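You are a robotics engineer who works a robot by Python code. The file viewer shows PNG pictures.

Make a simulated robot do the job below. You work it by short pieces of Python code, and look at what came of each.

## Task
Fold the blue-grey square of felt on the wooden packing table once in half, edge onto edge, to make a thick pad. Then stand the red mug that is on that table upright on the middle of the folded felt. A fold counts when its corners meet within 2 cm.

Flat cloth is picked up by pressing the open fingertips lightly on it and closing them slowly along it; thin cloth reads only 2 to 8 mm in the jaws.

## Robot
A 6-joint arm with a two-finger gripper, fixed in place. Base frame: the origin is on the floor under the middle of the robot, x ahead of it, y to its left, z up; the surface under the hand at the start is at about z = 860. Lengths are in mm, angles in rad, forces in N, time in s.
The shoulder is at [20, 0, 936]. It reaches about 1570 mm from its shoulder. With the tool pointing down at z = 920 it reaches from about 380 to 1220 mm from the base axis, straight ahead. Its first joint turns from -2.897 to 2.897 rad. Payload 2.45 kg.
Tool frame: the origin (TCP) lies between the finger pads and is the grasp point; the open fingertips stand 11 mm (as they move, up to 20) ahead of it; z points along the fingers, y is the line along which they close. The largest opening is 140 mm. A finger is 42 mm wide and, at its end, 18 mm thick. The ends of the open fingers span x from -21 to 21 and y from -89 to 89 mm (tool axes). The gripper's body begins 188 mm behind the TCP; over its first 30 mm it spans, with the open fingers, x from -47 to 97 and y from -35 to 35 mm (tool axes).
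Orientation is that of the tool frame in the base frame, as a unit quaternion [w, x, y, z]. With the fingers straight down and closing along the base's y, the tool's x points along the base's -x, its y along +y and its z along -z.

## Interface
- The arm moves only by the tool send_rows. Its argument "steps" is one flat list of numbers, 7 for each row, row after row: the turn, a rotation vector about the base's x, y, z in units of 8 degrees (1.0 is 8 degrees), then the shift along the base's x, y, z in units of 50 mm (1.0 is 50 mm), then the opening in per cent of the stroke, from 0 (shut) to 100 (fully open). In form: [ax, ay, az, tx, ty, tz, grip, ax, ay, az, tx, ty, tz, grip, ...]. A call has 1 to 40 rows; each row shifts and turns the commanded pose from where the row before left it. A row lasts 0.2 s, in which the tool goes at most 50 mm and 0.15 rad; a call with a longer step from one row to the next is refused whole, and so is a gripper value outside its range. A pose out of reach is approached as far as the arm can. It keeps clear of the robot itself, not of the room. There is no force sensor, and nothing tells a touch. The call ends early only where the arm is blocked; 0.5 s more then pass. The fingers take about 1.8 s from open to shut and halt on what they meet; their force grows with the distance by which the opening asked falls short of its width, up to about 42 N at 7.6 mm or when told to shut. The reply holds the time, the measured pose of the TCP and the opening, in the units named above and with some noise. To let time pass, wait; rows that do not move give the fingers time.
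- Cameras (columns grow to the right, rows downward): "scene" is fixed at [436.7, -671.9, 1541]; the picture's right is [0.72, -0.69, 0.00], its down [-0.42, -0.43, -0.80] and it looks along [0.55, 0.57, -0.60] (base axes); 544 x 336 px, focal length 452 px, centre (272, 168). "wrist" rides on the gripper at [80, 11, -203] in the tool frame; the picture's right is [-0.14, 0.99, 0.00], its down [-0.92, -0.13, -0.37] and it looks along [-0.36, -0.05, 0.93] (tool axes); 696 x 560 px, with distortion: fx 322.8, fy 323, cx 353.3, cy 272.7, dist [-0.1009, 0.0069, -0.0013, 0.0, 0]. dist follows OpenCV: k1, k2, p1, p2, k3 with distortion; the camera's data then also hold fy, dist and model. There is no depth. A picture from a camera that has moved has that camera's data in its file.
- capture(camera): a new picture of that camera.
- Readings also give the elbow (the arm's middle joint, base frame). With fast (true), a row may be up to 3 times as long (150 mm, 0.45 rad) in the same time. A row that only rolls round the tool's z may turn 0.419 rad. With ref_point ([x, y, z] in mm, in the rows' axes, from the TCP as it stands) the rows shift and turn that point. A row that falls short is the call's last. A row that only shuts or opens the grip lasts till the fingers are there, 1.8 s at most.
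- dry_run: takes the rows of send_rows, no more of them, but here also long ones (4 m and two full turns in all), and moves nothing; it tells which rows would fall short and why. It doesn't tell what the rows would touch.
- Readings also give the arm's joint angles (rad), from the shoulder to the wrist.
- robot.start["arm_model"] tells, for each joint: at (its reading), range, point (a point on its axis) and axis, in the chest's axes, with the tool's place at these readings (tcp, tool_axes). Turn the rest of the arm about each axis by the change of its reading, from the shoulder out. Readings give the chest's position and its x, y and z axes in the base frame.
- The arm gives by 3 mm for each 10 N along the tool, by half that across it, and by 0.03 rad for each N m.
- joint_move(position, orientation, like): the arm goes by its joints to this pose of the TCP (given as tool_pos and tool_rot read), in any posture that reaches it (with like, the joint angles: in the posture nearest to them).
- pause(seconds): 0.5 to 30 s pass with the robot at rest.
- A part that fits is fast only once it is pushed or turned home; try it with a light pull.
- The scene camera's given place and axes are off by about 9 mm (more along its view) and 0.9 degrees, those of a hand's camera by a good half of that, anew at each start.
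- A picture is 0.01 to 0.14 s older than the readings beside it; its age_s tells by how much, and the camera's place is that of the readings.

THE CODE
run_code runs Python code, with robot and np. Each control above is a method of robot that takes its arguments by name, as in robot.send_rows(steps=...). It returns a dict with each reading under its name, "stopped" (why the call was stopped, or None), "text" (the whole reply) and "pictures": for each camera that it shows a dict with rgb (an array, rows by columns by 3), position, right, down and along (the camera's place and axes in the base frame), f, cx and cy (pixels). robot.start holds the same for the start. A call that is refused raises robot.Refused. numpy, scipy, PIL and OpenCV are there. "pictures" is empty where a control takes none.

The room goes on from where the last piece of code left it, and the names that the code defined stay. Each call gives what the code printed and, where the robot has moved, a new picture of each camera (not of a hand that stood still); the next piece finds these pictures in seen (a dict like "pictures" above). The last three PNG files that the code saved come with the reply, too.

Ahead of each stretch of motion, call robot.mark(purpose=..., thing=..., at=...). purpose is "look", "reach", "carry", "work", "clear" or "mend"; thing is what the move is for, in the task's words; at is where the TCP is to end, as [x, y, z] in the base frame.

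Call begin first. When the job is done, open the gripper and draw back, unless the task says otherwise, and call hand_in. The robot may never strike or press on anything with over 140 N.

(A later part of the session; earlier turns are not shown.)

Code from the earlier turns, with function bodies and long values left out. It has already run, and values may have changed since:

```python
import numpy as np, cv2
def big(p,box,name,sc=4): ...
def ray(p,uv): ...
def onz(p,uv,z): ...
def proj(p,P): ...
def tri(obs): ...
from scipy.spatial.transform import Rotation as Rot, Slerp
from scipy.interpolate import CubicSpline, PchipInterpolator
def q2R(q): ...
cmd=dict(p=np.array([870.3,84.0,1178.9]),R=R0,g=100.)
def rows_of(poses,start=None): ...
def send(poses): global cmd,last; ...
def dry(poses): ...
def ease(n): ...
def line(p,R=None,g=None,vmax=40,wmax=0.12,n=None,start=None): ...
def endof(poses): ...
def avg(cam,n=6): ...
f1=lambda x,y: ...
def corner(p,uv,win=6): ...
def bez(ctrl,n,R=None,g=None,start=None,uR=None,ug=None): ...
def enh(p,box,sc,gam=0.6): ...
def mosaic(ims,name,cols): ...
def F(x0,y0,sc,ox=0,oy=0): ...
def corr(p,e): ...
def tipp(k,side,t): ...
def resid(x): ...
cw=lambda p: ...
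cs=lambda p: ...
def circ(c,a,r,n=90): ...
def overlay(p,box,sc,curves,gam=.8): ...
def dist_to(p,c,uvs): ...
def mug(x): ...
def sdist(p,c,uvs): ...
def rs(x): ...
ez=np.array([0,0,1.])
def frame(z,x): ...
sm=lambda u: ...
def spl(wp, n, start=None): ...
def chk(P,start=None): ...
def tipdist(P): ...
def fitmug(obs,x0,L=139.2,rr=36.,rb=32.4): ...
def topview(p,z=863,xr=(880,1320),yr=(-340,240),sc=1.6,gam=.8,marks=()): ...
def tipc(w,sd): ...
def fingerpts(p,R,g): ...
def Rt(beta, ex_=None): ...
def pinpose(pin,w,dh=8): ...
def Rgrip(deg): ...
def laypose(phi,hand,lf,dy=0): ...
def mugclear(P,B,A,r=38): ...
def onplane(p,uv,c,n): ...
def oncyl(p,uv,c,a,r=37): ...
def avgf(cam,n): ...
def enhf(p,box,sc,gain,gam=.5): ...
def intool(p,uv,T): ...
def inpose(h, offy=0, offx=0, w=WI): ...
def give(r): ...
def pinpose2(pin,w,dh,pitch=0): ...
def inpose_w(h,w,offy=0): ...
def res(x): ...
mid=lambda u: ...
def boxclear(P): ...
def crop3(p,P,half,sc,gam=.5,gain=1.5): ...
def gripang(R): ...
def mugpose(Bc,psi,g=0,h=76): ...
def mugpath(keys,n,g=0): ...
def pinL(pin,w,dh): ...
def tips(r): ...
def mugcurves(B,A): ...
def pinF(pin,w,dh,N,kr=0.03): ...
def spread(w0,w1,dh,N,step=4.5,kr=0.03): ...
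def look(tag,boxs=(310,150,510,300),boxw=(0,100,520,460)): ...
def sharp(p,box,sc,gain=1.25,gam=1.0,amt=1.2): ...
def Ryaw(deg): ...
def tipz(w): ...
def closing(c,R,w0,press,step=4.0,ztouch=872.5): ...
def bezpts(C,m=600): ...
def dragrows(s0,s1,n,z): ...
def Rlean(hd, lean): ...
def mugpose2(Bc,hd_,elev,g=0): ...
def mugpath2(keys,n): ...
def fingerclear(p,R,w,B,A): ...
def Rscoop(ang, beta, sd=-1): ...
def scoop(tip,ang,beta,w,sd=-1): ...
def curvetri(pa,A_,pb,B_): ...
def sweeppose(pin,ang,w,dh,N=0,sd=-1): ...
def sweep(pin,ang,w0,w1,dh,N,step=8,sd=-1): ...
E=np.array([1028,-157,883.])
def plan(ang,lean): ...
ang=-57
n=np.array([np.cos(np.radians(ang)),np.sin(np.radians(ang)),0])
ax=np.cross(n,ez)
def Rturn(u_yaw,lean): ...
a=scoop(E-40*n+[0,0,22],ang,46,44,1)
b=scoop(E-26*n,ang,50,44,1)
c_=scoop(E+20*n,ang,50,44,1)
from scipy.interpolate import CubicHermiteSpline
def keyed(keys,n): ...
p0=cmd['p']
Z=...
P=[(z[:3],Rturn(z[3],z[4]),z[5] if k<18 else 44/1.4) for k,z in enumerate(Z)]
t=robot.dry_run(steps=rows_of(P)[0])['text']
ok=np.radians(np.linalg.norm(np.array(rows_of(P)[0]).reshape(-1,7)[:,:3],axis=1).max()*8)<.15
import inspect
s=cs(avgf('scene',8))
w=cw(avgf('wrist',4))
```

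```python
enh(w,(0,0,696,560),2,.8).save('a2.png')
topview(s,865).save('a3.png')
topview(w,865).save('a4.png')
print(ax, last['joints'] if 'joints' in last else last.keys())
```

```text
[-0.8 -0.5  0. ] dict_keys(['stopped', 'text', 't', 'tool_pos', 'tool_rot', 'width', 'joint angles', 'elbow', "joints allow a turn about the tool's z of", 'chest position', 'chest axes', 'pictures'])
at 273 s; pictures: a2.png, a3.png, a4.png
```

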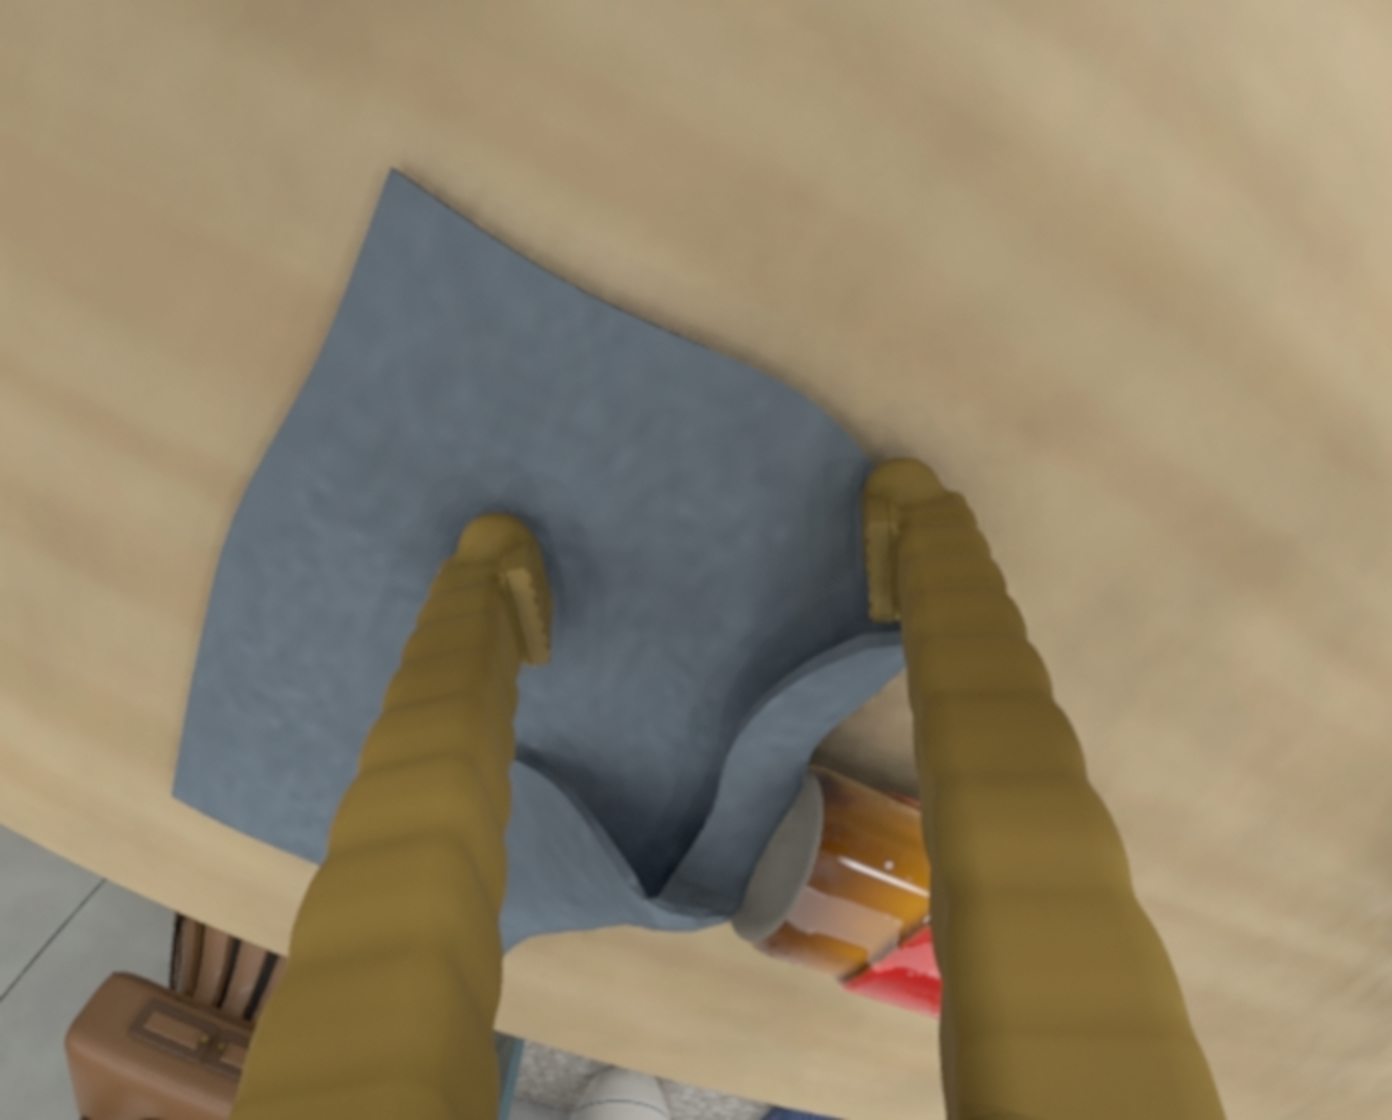

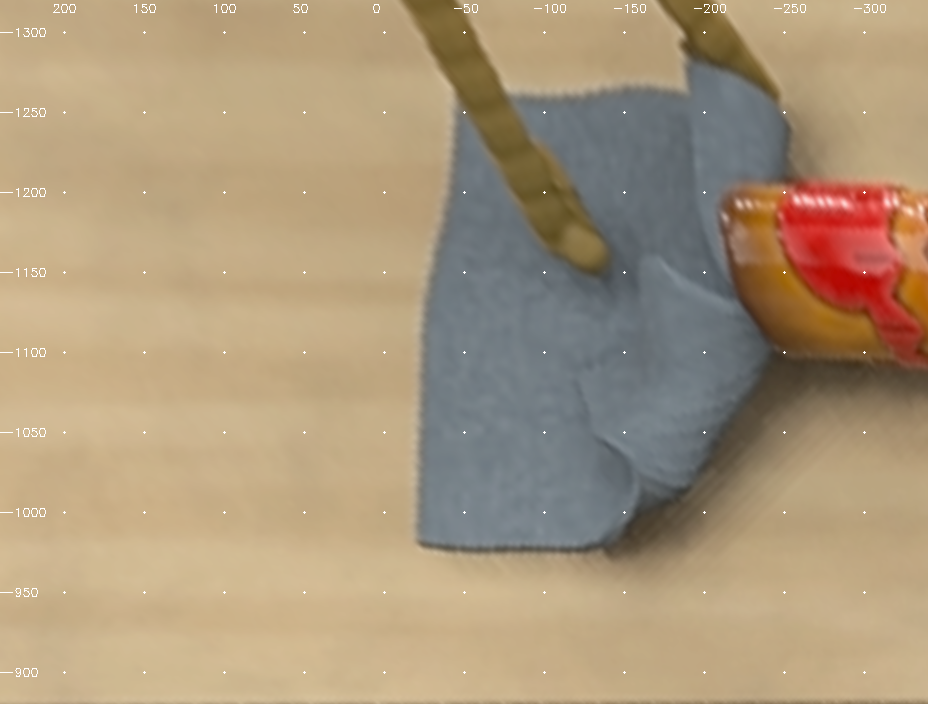

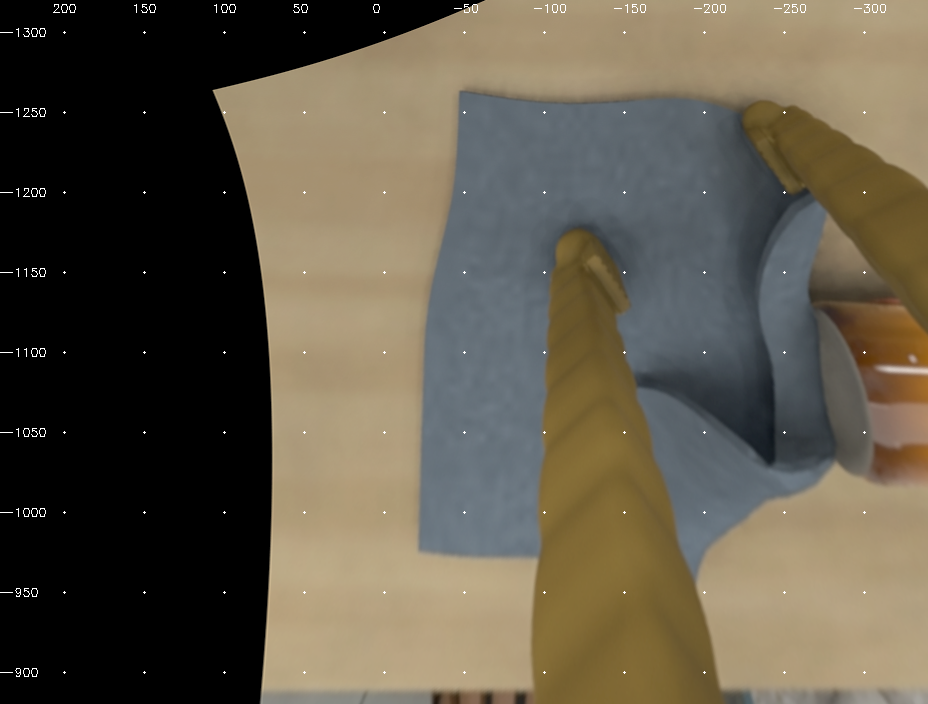

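```python
Z0=np.r_[cmd['p'],0,0,cmd['g']]
ZZ=np.vstack([Z0,Z[:29]])
ZZ[-1,3]=1;ZZ[-1,4]=50
# resample, slowing into the end
u=np.arange(1,37)/36
tt=np.interp(u,[0,.14,.80,.9,.96,1],[0,5,25.2,27.7,28.7,29])
Zs=PchipInterpolator(np.arange(30),ZZ)(tt)
P=[(z[:3],Rturn(z[3],z[4]),max(44/1.4,z[5]) if z[5]>36 else 44/1.4) for z in Zs]
chk(P)
print(np.round([[*p,g] for p,R,g in P],1))
print(robot.dry_run(steps=rows_of(P)[0])['text'])
p,R,g=P[-1]
print(p+R.apply(tipc(44,1)),p+R.apply(tipc(44,-1)), R.as_matrix().round(2))
print([ (np.round(p+R.apply(tipc(g*1.4,1))).tolist(),np.round(p+R.apply(tipc(g*1.4,-1))).tolist()) for p,R,g in P[::2]])
```

```text
rows 36 max mm 13.4 max rad 0.143
[[1200.4 -182.1  879.9   76.6]
 [1199.6 -181.1  889.9   75.5]
 [1198.3 -179.7  903.    73.8]
 [1196.6 -178.   916.1   71.9]
 [1194.6 -176.3  926.4   69.9]
 [1190.5 -174.5  934.1   67.6]
 [1183.7 -172.2  941.9   64.6]
 [1174.7 -169.6  949.5   61.2]
 [1164.5 -166.8  956.3   57.6]
 [1154.1 -164.   961.4   54.2]
 [1144.4 -161.3  964.4   51.2]
 [1136.  -158.7  965.1   48.9]
 [1127.8 -156.   965.3   46.7]
 [1119.6 -153.   965.5   44.7]
 [1111.4 -150.1  965.7   42.7]
 [1103.3 -147.2  965.8   40.8]
 [1095.4 -144.6  965.9   39.2]
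 [1087.7 -142.4  966.    37.8]
 [1080.3 -140.8  966.    36.6]
 [1073.2 -139.8  965.9   31.4]
 [1065.6 -139.1  965.2   31.4]
 [1057.6 -138.4  963.6   31.4]
 [1049.4 -137.8  961.1   31.4]
 [1041.3 -137.2  958.1   31.4]
 [1033.6 -136.7  954.5   31.4]
 [1026.8 -136.3  950.6   31.4]
 [1021.1 -136.   946.4   31.4]
 [1016.9 -135.8  942.2   31.4]
 [1014.7 -135.7  938.2   31.4]
 [1014.1 -135.6  934.8   31.4]
 [1014.7 -136.5  930.1   31.4]
 [1015.7 -138.1  924.7   31.4]
 [1017.  -140.   920.4   31.4]
 [1018.1 -141.7  917.6   31.4]
 [1019.  -143.1  915.9   31.4]
 [1019.5 -144.   915.    31.4]]
every row is in reach
[1012.8 -133.6  883.6] [1035.2 -168.1  932.6] [[-0.8 -0.3  0.4]
 [-0.5  0.5 -0.6]
 [ 0.  -0.8 -0.6]]
[([1238.0, -234.0, 874.0], [1163.0, -131.0, 874.0]), ([1239.0, -226.0, 896.0], [1157.0, -133.0, 896.0]), ([1239.0, -215.0, 919.0], [1150.0, -138.0, 919.0]), ([1231.0, -200.0, 935.0], [1136.0, -145.0, 933.0]), ([1213.0, -181.0, 949.0], [1116.0, -153.0, 945.0]), ([1191.0, -163.0, 957.0], [1099.0, -161.0, 953.0]), ([1170.0, -148.0, 958.0], [1087.0, -166.0, 953.0]), ([1149.0, -135.0, 957.0], [1076.0, -169.0, 955.0]), ([1127.0, -124.0, 955.0], [1067.0, -170.0, 957.0]), ([1105.0, -117.0, 952.0], [1059.0, -171.0, 960.0]), ([1083.0, -115.0, 949.0], [1053.0, -170.0, 962.0]), ([1060.0, -114.0, 940.0], [1045.0, -171.0, 963.0]), ([1038.0, -115.0, 929.0], [1037.0, -169.0, 962.0]), ([1020.0, -118.0, 918.0], [1030.0, -166.0, 959.0]), ([1010.0, -121.0, 908.0], [1028.0, -163.0, 953.0]), ([1009.0, -124.0, 899.0], [1029.0, -162.0, 946.0]), ([1011.0, -129.0, 889.0], [1032.0, -165.0, 938.0]), ([1012.0, -133.0, 884.0], [1035.0, -167.0, 933.0])]
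at 273 s; pictures: scene, wrist
```

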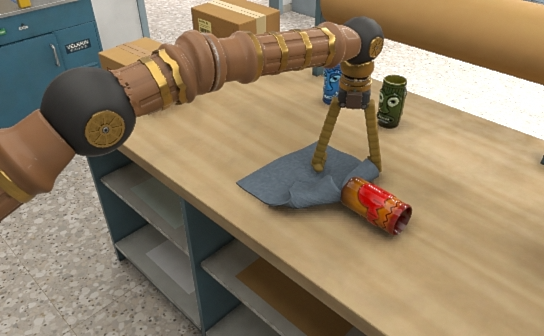

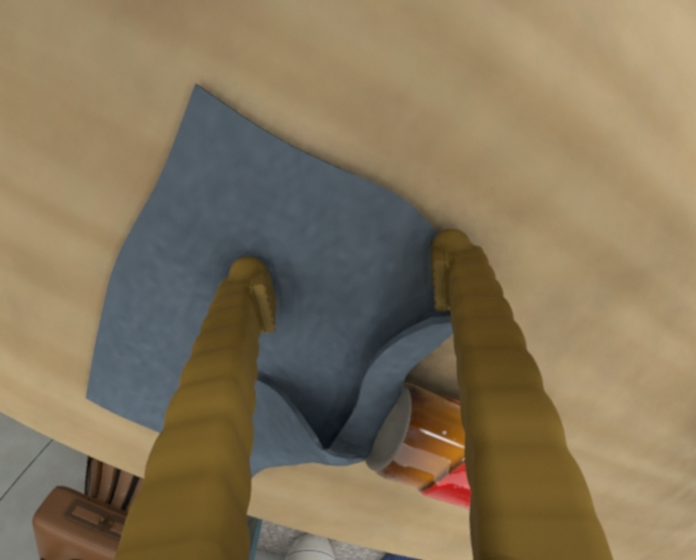

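```python
robot.mark(purpose='mend',thing='near left corner of the felt, folded over askew',at=[1045.6,-184.1,914.4])
r=send(P)
s=cs(avgf('scene',8));w=cw(avgf('wrist',4))
sharp(s,(200,100,440,260),4).save('a1.png')
enh(w,(0,0,696,560),2,.8).save('a2.png')
print(tips(r))
```

```text
t 280.5 pos [1018.6, -144.0, 913.3] cmd [1019.5 -144.   915. ] rot err deg [ 0.4  0.1 -0.4] w 44.5 stopped None
(array([1011.8, -133.2,  881.8]), array([1034.2, -168.5,  930.9]))
at 281 s; pictures: scene, wrist, a1.png, a2.png
```

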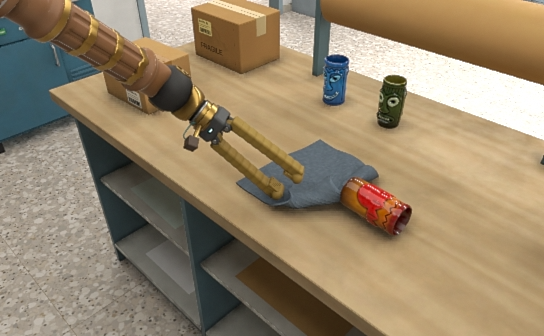

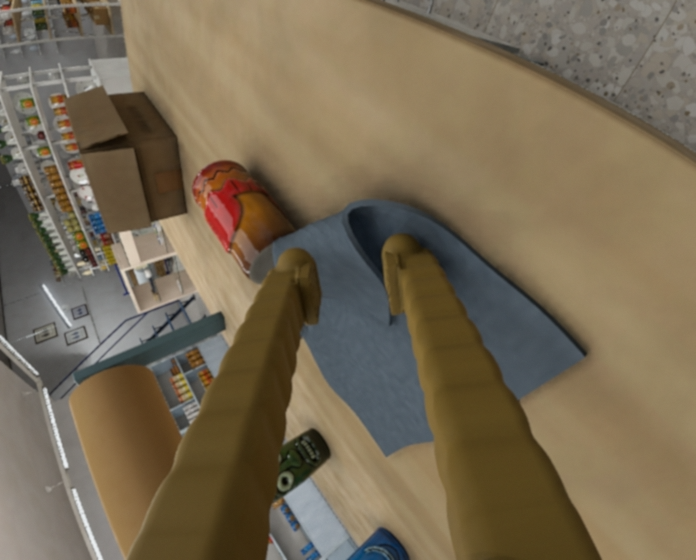

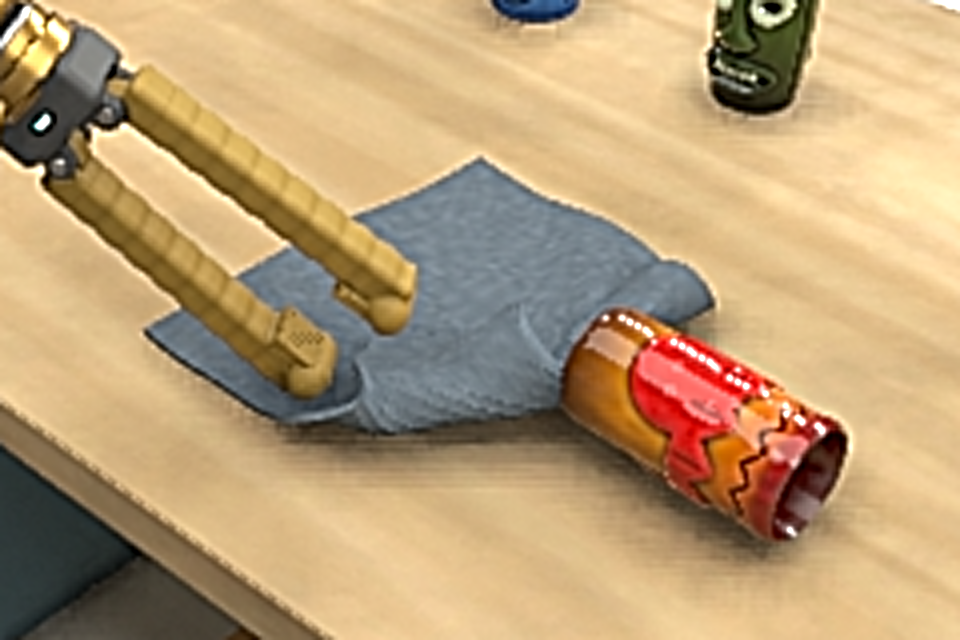

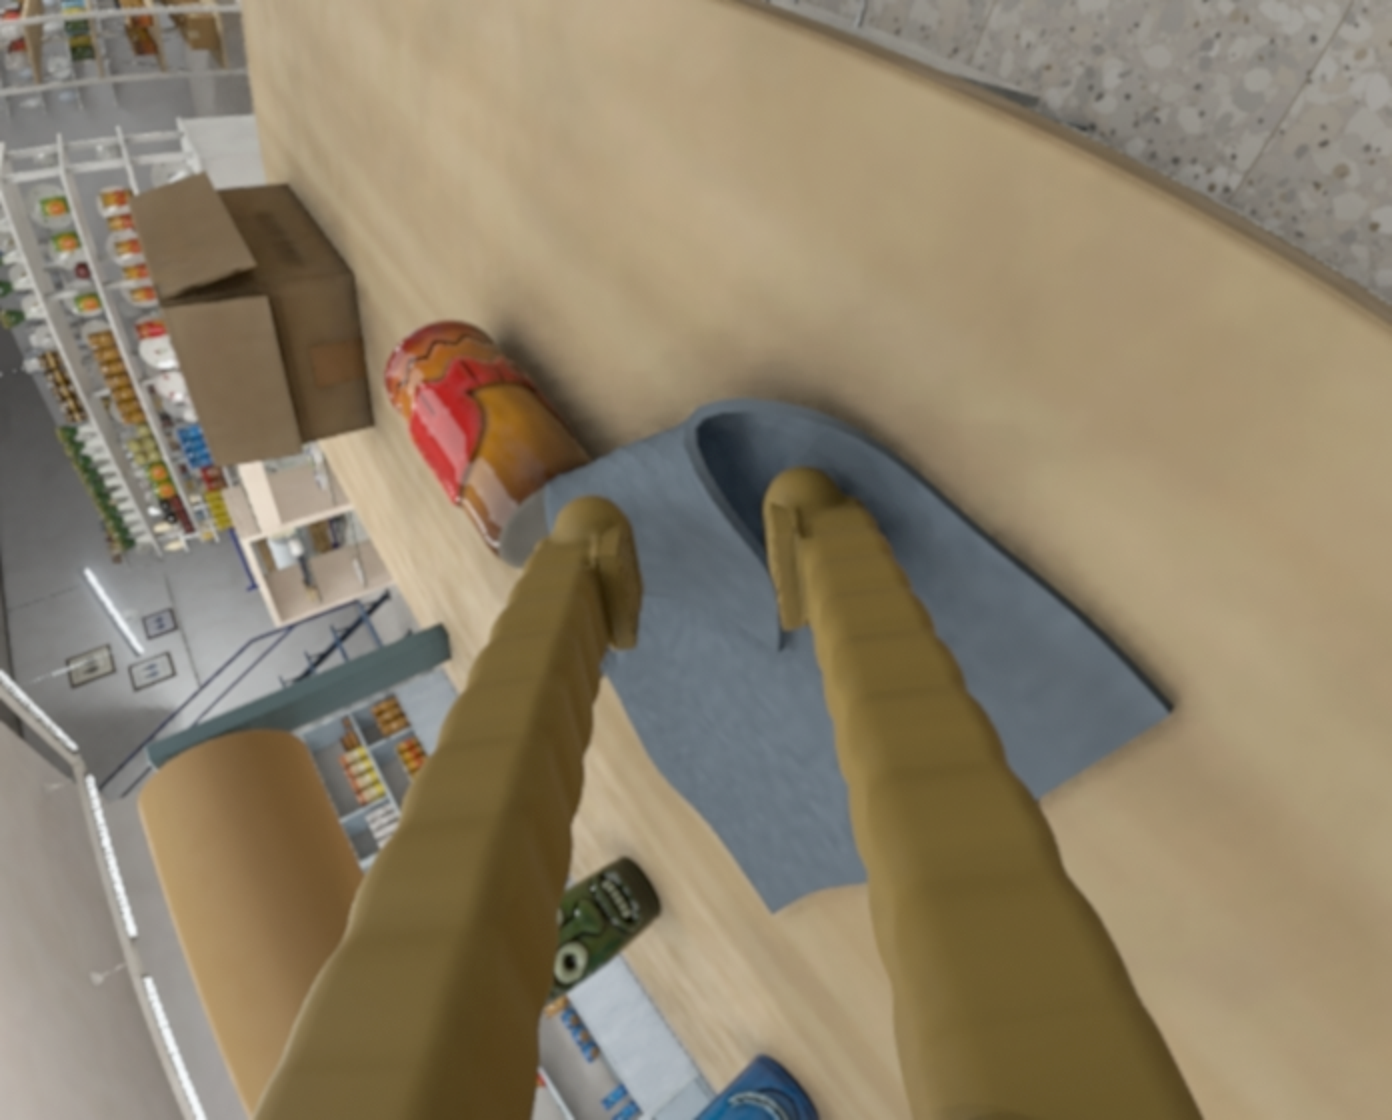

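```python
sharp(w,(300,180,460,360),6,1.5).save('a2.png')
sharp(s,(255,165,355,220),11,1.3).save('a1.png')
```

```text
at 281 s; pictures: a2.png, a1.png
```

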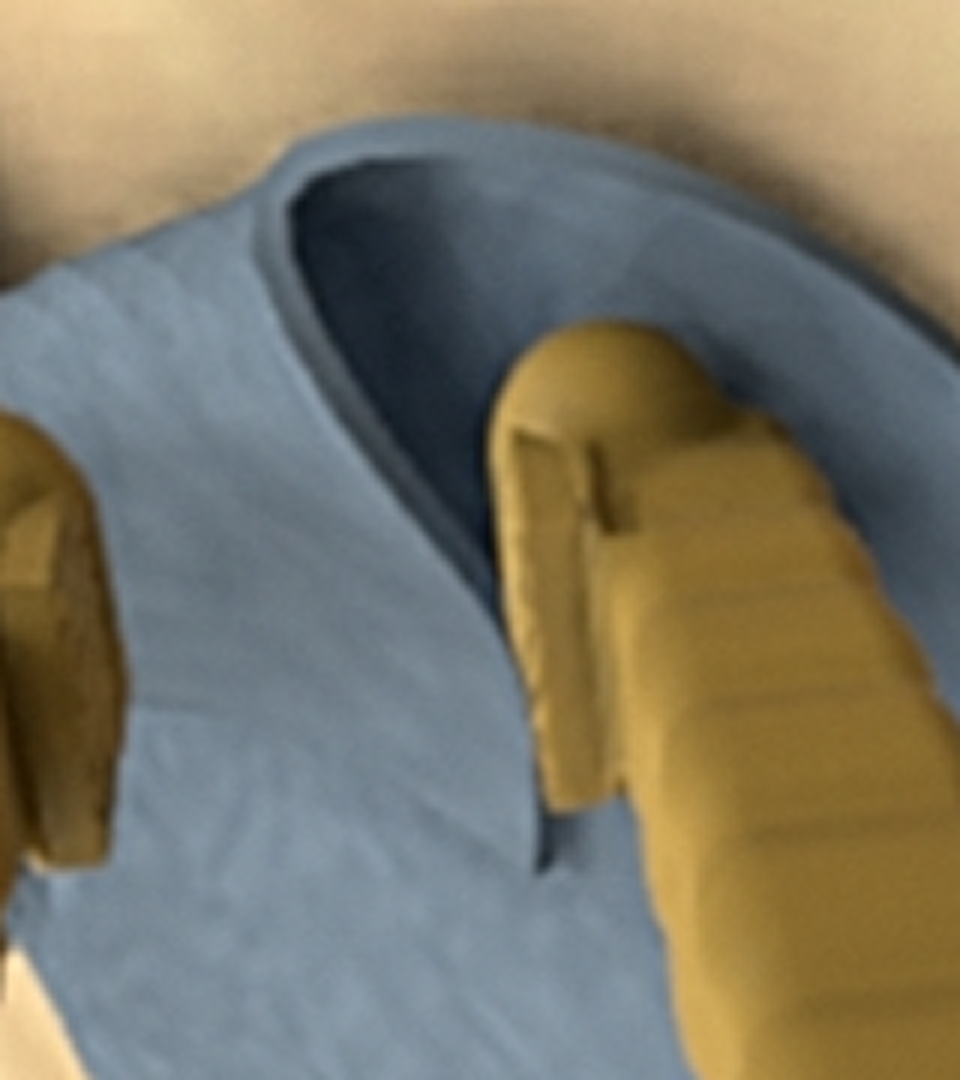

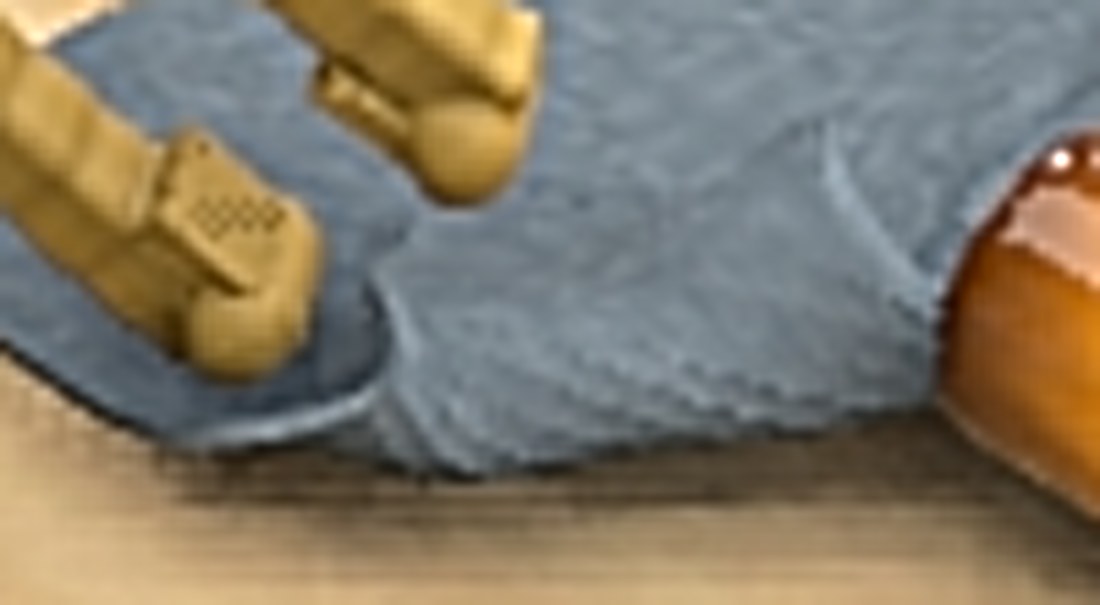

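```python
fa=F(300,180,6);fb=F(255,165,11)
curvetri(w,[fa(*q) for q in [(700,185),(560,135),(420,125),(310,160),(272,230),(310,350),(380,460),(480,590),(530,720),(540,870)]],s,[fb(*q) for q in [(100,410),(190,445),(280,430),(360,405),(395,365),(392,315),(375,275),(405,230),(420,195),(440,160)]])
print(tri([(w,fa(540,870)),(s,fb(440,160))]))
print(onz(w,fa(540,870),871))
```

```text
[ 976.3 -145.2  872. ] 0.0 0.9
[ 976.7 -158.4  880.8] 0.0 1.4
[ 982.4 -171.1  888.4] 0.2 2.2
[ 991.9 -180.2  893.9] 0.1 3.0
[1000.7 -179.9  897.1] 0.2 3.9
[1011.9 -170.3  895.9] 0.0 4.8
[1021.9 -158.9  891.1] 0.0 5.4
[1036.  -144.5  881.7] 0.1 6.1
[1054.9 -133.9  874.1] 0.1 6.9
[1077.3 -122.9  872.8] 0.0 8.7
(array([1078.7, -122.8,  873.3]), [np.float64(1.3184256482245225), np.float64(1.3184256482245087)])
[1079.6 -123.6  871. ]
at 281 s; pictures: none, as the robot has not moved
```

```python
robot.mark(purpose='mend',thing='near left corner of the felt, folded over askew',at=[1034,-178,897])
K=keyed([[0,1012.8,-133.6,883.6,44],[.22,1008.5,-148,880,44],[.42,1019.5,-163,879,44],[.62,1033,-176,879.5,41],[.85,1035,-178.5,884,12],[1,1036,-180,887,0]],14)
P=[scoop(k[:3],-57,50,k[3],1) for k in K]
# the fingers lag: lead the opening by a row
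P=[(P[i][0],P[i][1],P[min(i+1,len(P)-1)][2]) for i in range(len(P))]
P=[(p,R,44/1.4 if g>40/1.4 else g) for p,R,g in P]
chk(P);print(np.round([[*p,g] for p,R,g in P],1))
r=send(P)
s=cs(avgf('scene',8));w=cw(avgf('wrist',4))
sharp(s,(220,130,420,240),5).save('a1.png')
sharp(w,(220,140,620,480),3,1.4).save('a2.png')
```

```text
rows 14 max mm 7.8 max rad 0.0
[[1018.5 -146.4  914.2   31.4]
 [1016.4 -152.   912.7   31.4]
 [1015.2 -157.9  911.5   31.4]
 [1017.1 -163.2  910.9   31.4]
 [1021.9 -168.7  910.5   31.4]
 [1026.8 -174.   910.4   31.4]
 [1032.3 -179.4  910.3   31.4]
 [1037.5 -184.   910.1   28.5]
 [1039.3 -185.6  909.6   22.6]
 [1038.6 -184.2  907.7   14.6]
 [1037.1 -181.8  905.1    8.1]
 [1036.  -180.   903.1    2.8]
 [1035.4 -179.   902.    -0. ]
 [1035.1 -178.6  901.5   -0. ]]
t 283.6 pos [1033.3, -180.1, 900.2] cmd [1035.1 -178.6  901.5] rot err deg [-0.  -0.1 -0. ] w 4.6 stopped None
at 284 s; pictures: scene, wrist, a1.png, a2.png
```

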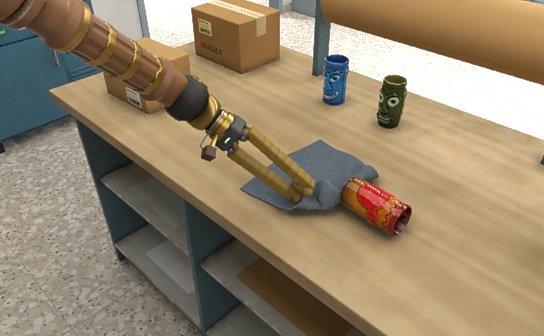

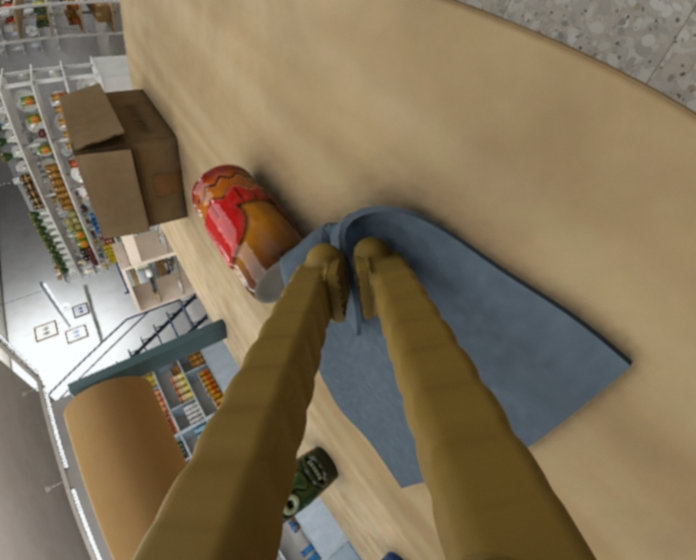

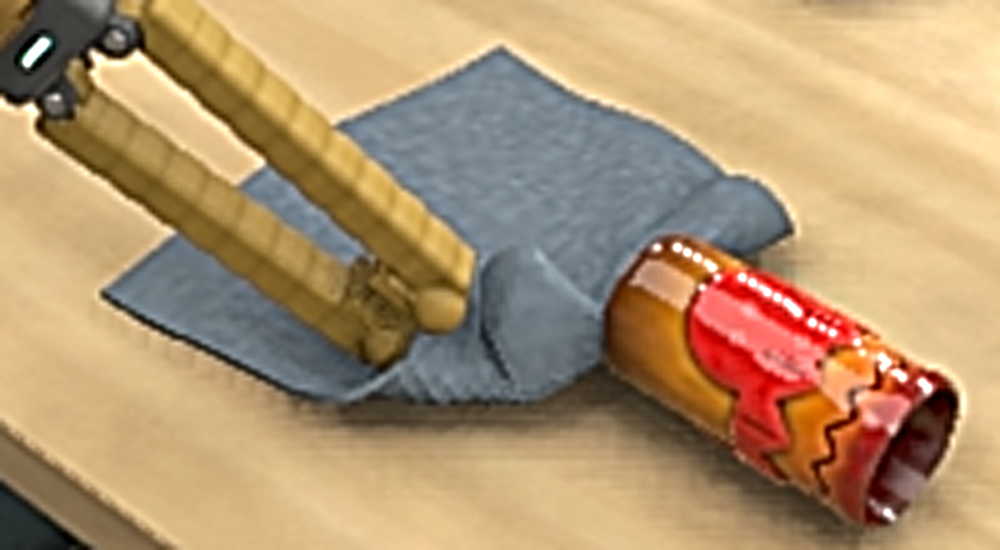

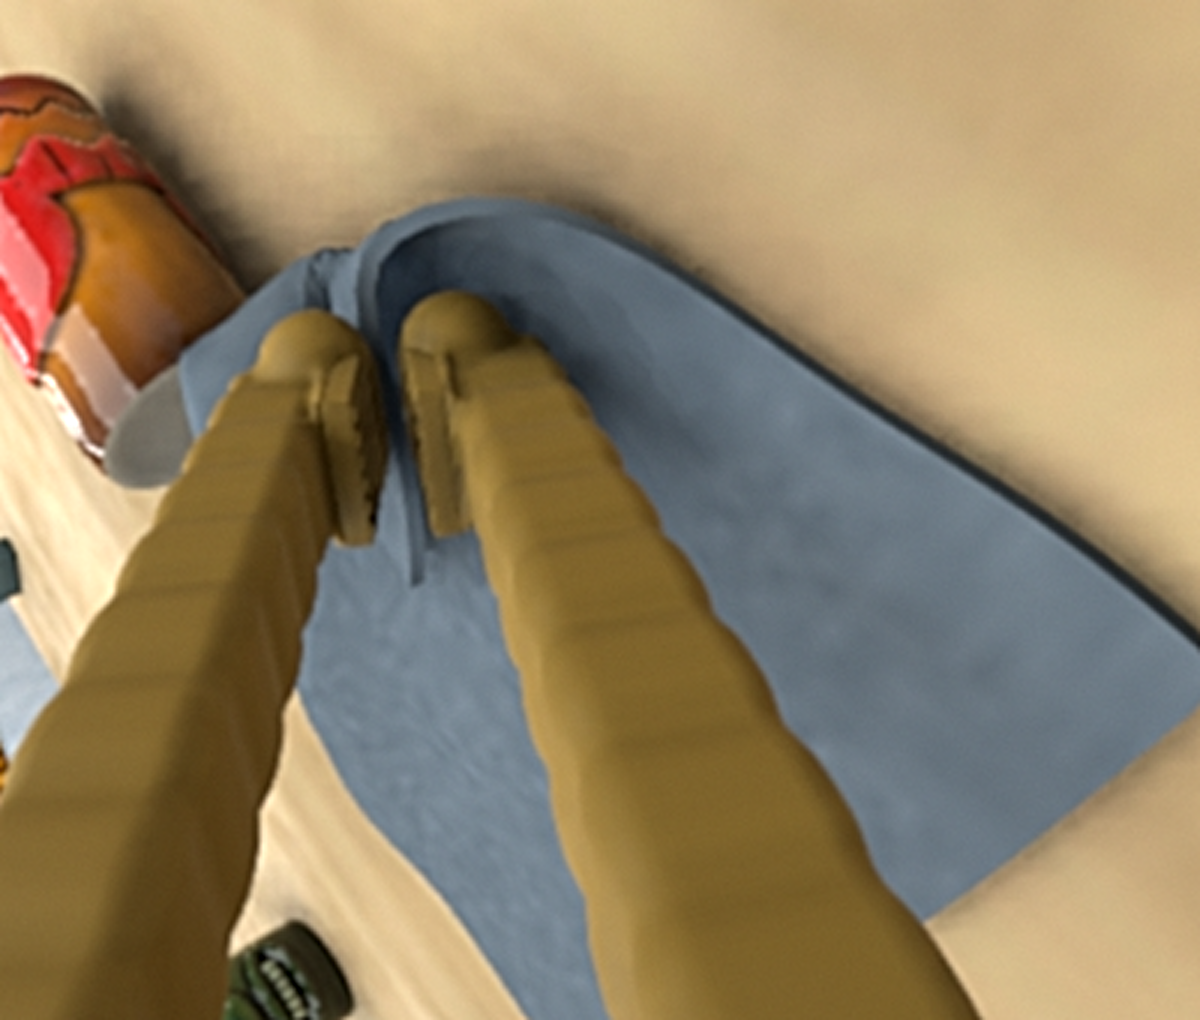

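```python
rr=robot.capture(camera='wrist');print(rr.get('width'),rr.get('tool_pos'))
print('NR',onz(w,(632,363),866),'FR',onz(w,(402,487),866))
fs=F(220,130,5)
print('NR',onz(s,fs(100,293),866),'FR',onz(s,fs(502,46),866))
sharp(w,(300,200,420,350),8,1.6).save('a2.png')
sharp(s,(275,165,355,220),13,1.3).save('a1.png')
topview(s,865).save('a3.png')
```

```text
None None
NR [969.5 -43.7 866. ] FR [1261.6  -44.1  866. ]
NR [971.2 -45.5 866. ] FR [1268.3  -45.8  866. ]
at 287 s; pictures: a2.png, a1.png, a3.png
```

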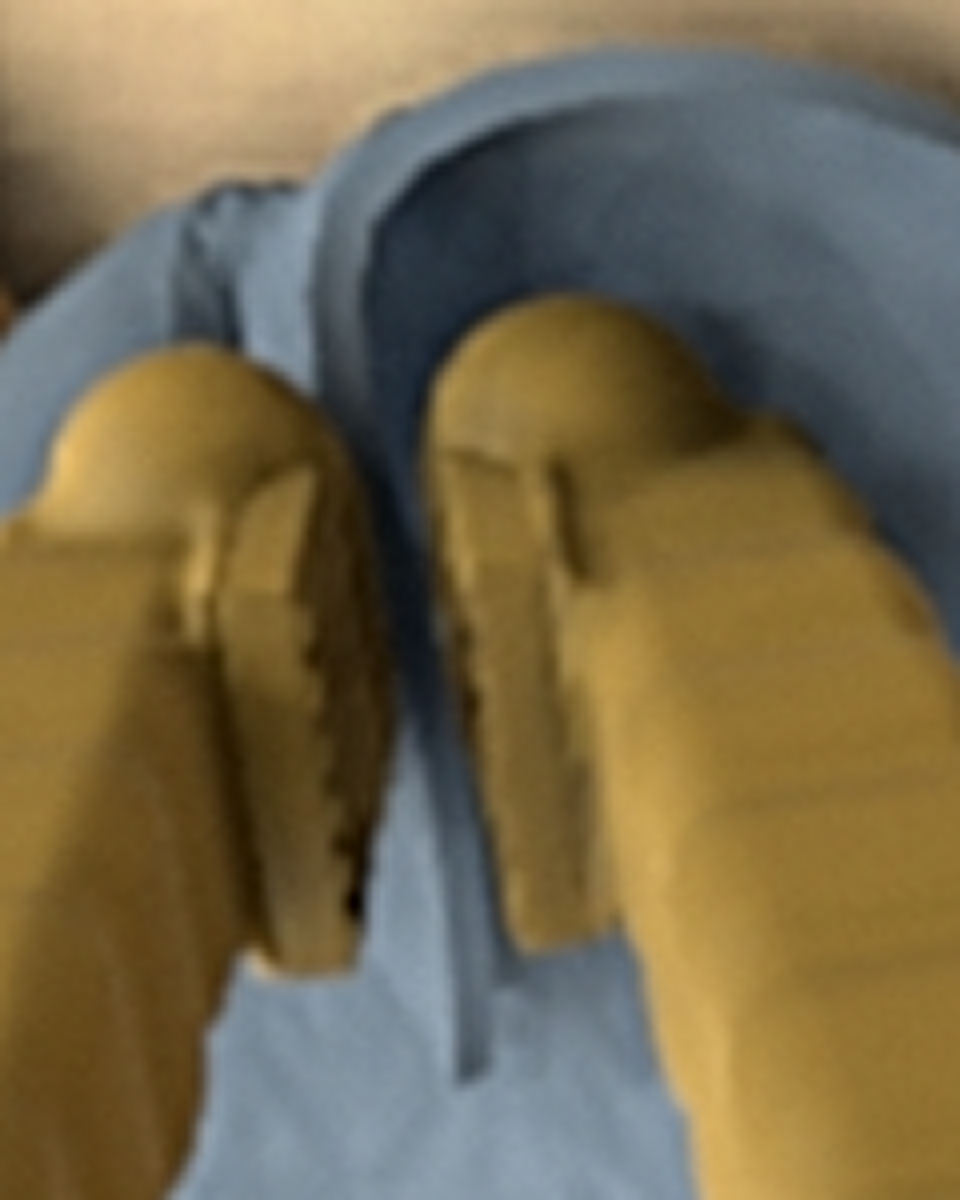

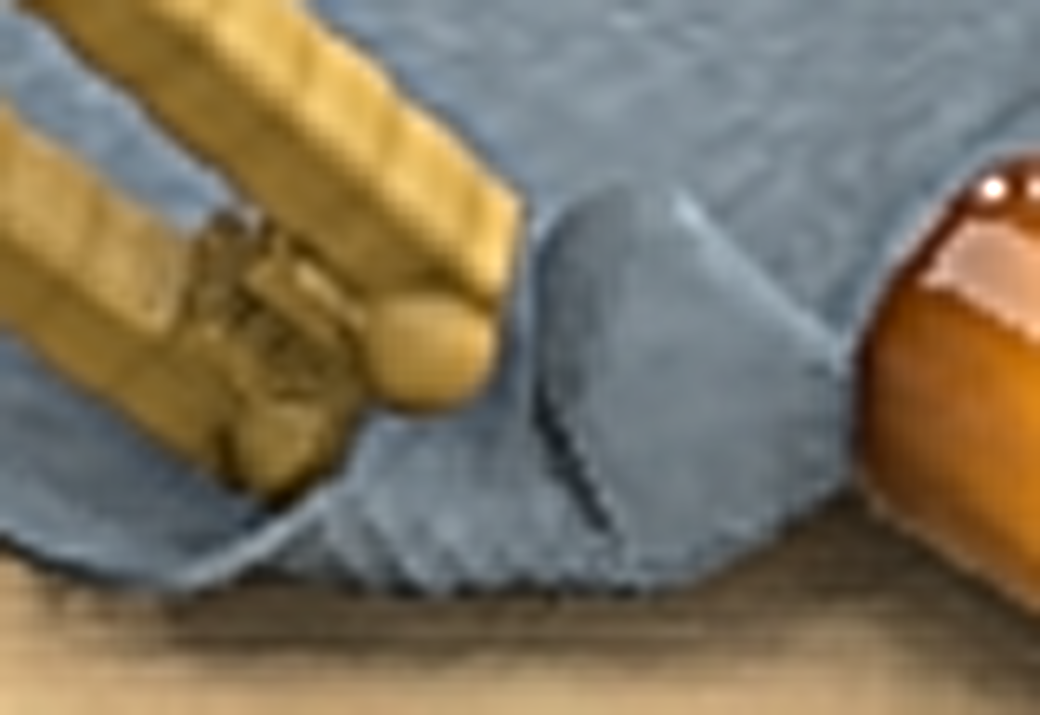

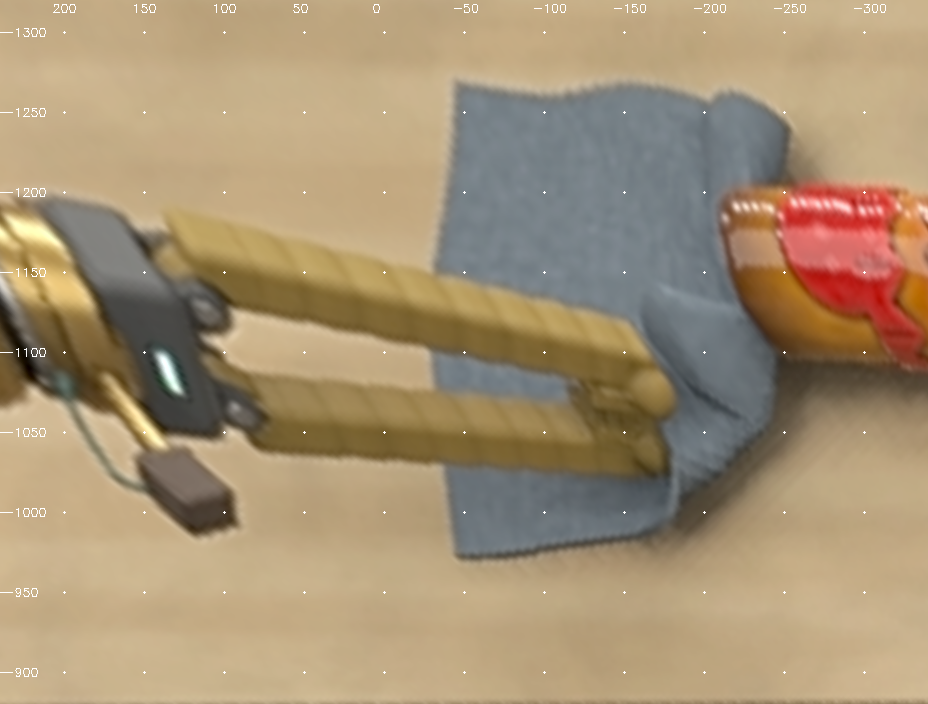

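```python
def pinchpose(c,ang,beta,sd=1,g=0,d=11):
    R=Rscoop(ang,beta,sd);return (np.array(c,float)-R.apply([0,0,d]),R,g)
c0=cmd['p']+cmd['R'].apply([0,0,11]);print(c0)
K=keyed([[0,*c0,-57],[.3,1022,-192,903,-42],[.7,988,-210,903,-12],[1,974,-216,897,0]],14)
P=[pinchpose(k[:3],k[3],50) for k in K]
chk(P);print(robot.dry_run(steps=rows_of(P)[0])['text'])
robot.mark(purpose='mend',thing='near left corner of the felt, folded over askew',at=[float(x) for x in P[-1][0]])
r=send(P)
s=cs(avgf('scene',8));w=cw(avgf('wrist',4))
sharp(s,(220,130,420,240),5).save('a1.png')
sharp(w,(200,120,660,520),2.5,1.4).save('a2.png')
topview(s,865).save('a3.png')
```

```text
[1039.7 -185.6  894.4]
rows 14 max mm 8.5 max rad 0.105
would fall short: row 10, 11, 12, 13 (row 10: joint 4 at its end (1 is at the shoulder); short by 5.0 mm and 0.07 rad; another posture of the arm reaches the last pose)
t 292.1 pos [981.6, -205.4, 909.7] cmd [ 965.6 -216.   904.1] rot err deg [ -1.1   0.6 -14.9] w 3.9 stopped None
at 292 s; pictures: scene, wrist, a1.png, a2.png, a3.png
```

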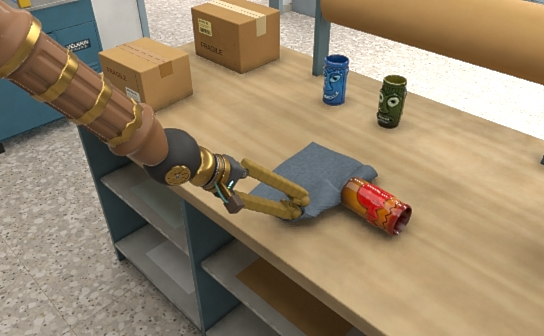

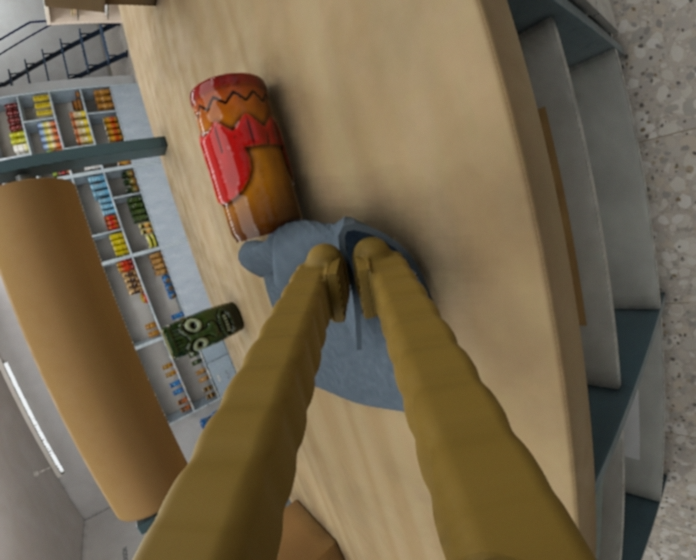

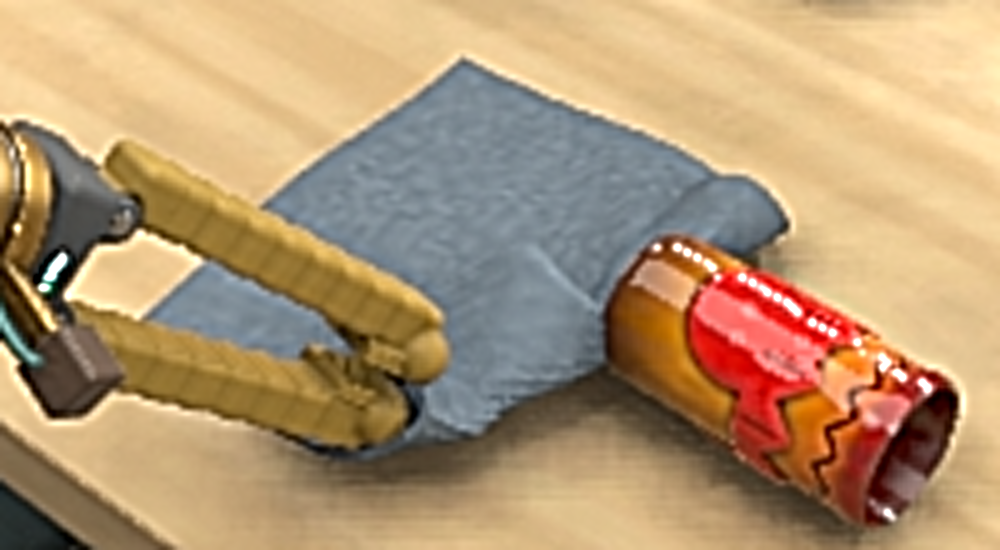

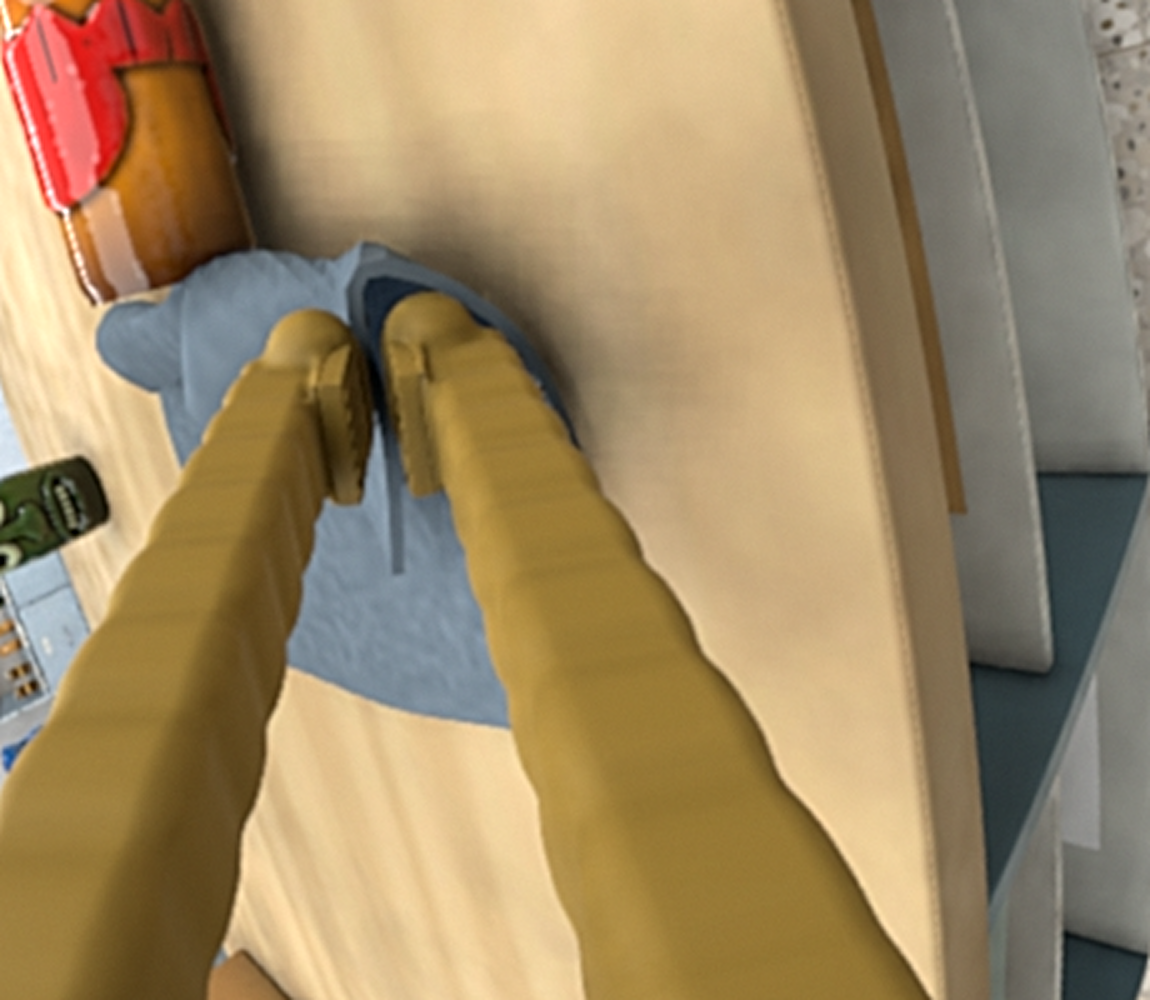

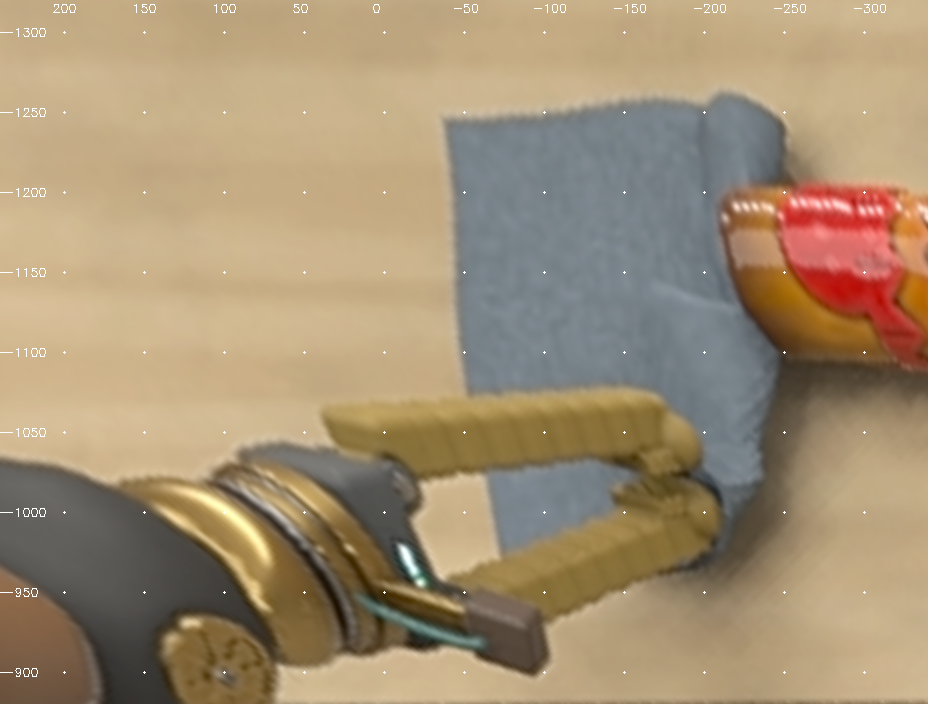

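```python
print(r['text'])
sharp(s,(240,160,360,230),9,1.3).save('a1.png')
sharp(w,(230,190,450,430),5,1.5).save('a2.png')
```

```text
t: 292.1
tool_pos: [981.6, -205.4, 909.7]
tool_rot: [0.248, -0.557, 0.717, -0.338]
width: 3.9
joint angles: [0.19, 0.492, 0.0, 2.011, -2.857, 0.236, 1.323]
elbow: [388.2, -72.2, 1528.0]
out of reach, approached as far as the arm can: row 10 (row 10: joint 4 at its end (1 is at the shoulder); short by 5.0 mm and 0.07 rad)
joints allow a turn about the tool's z of: [1.571, -4.189]
chest position: [0.3, -0.4, 936.2]
chest axes: [[1.0, -0.0004, -0.0001], [0.0004, 1.0, 0.0], [0.0001, 0.0, 1.0]]
at 292 s; pictures: a1.png, a2.png
```

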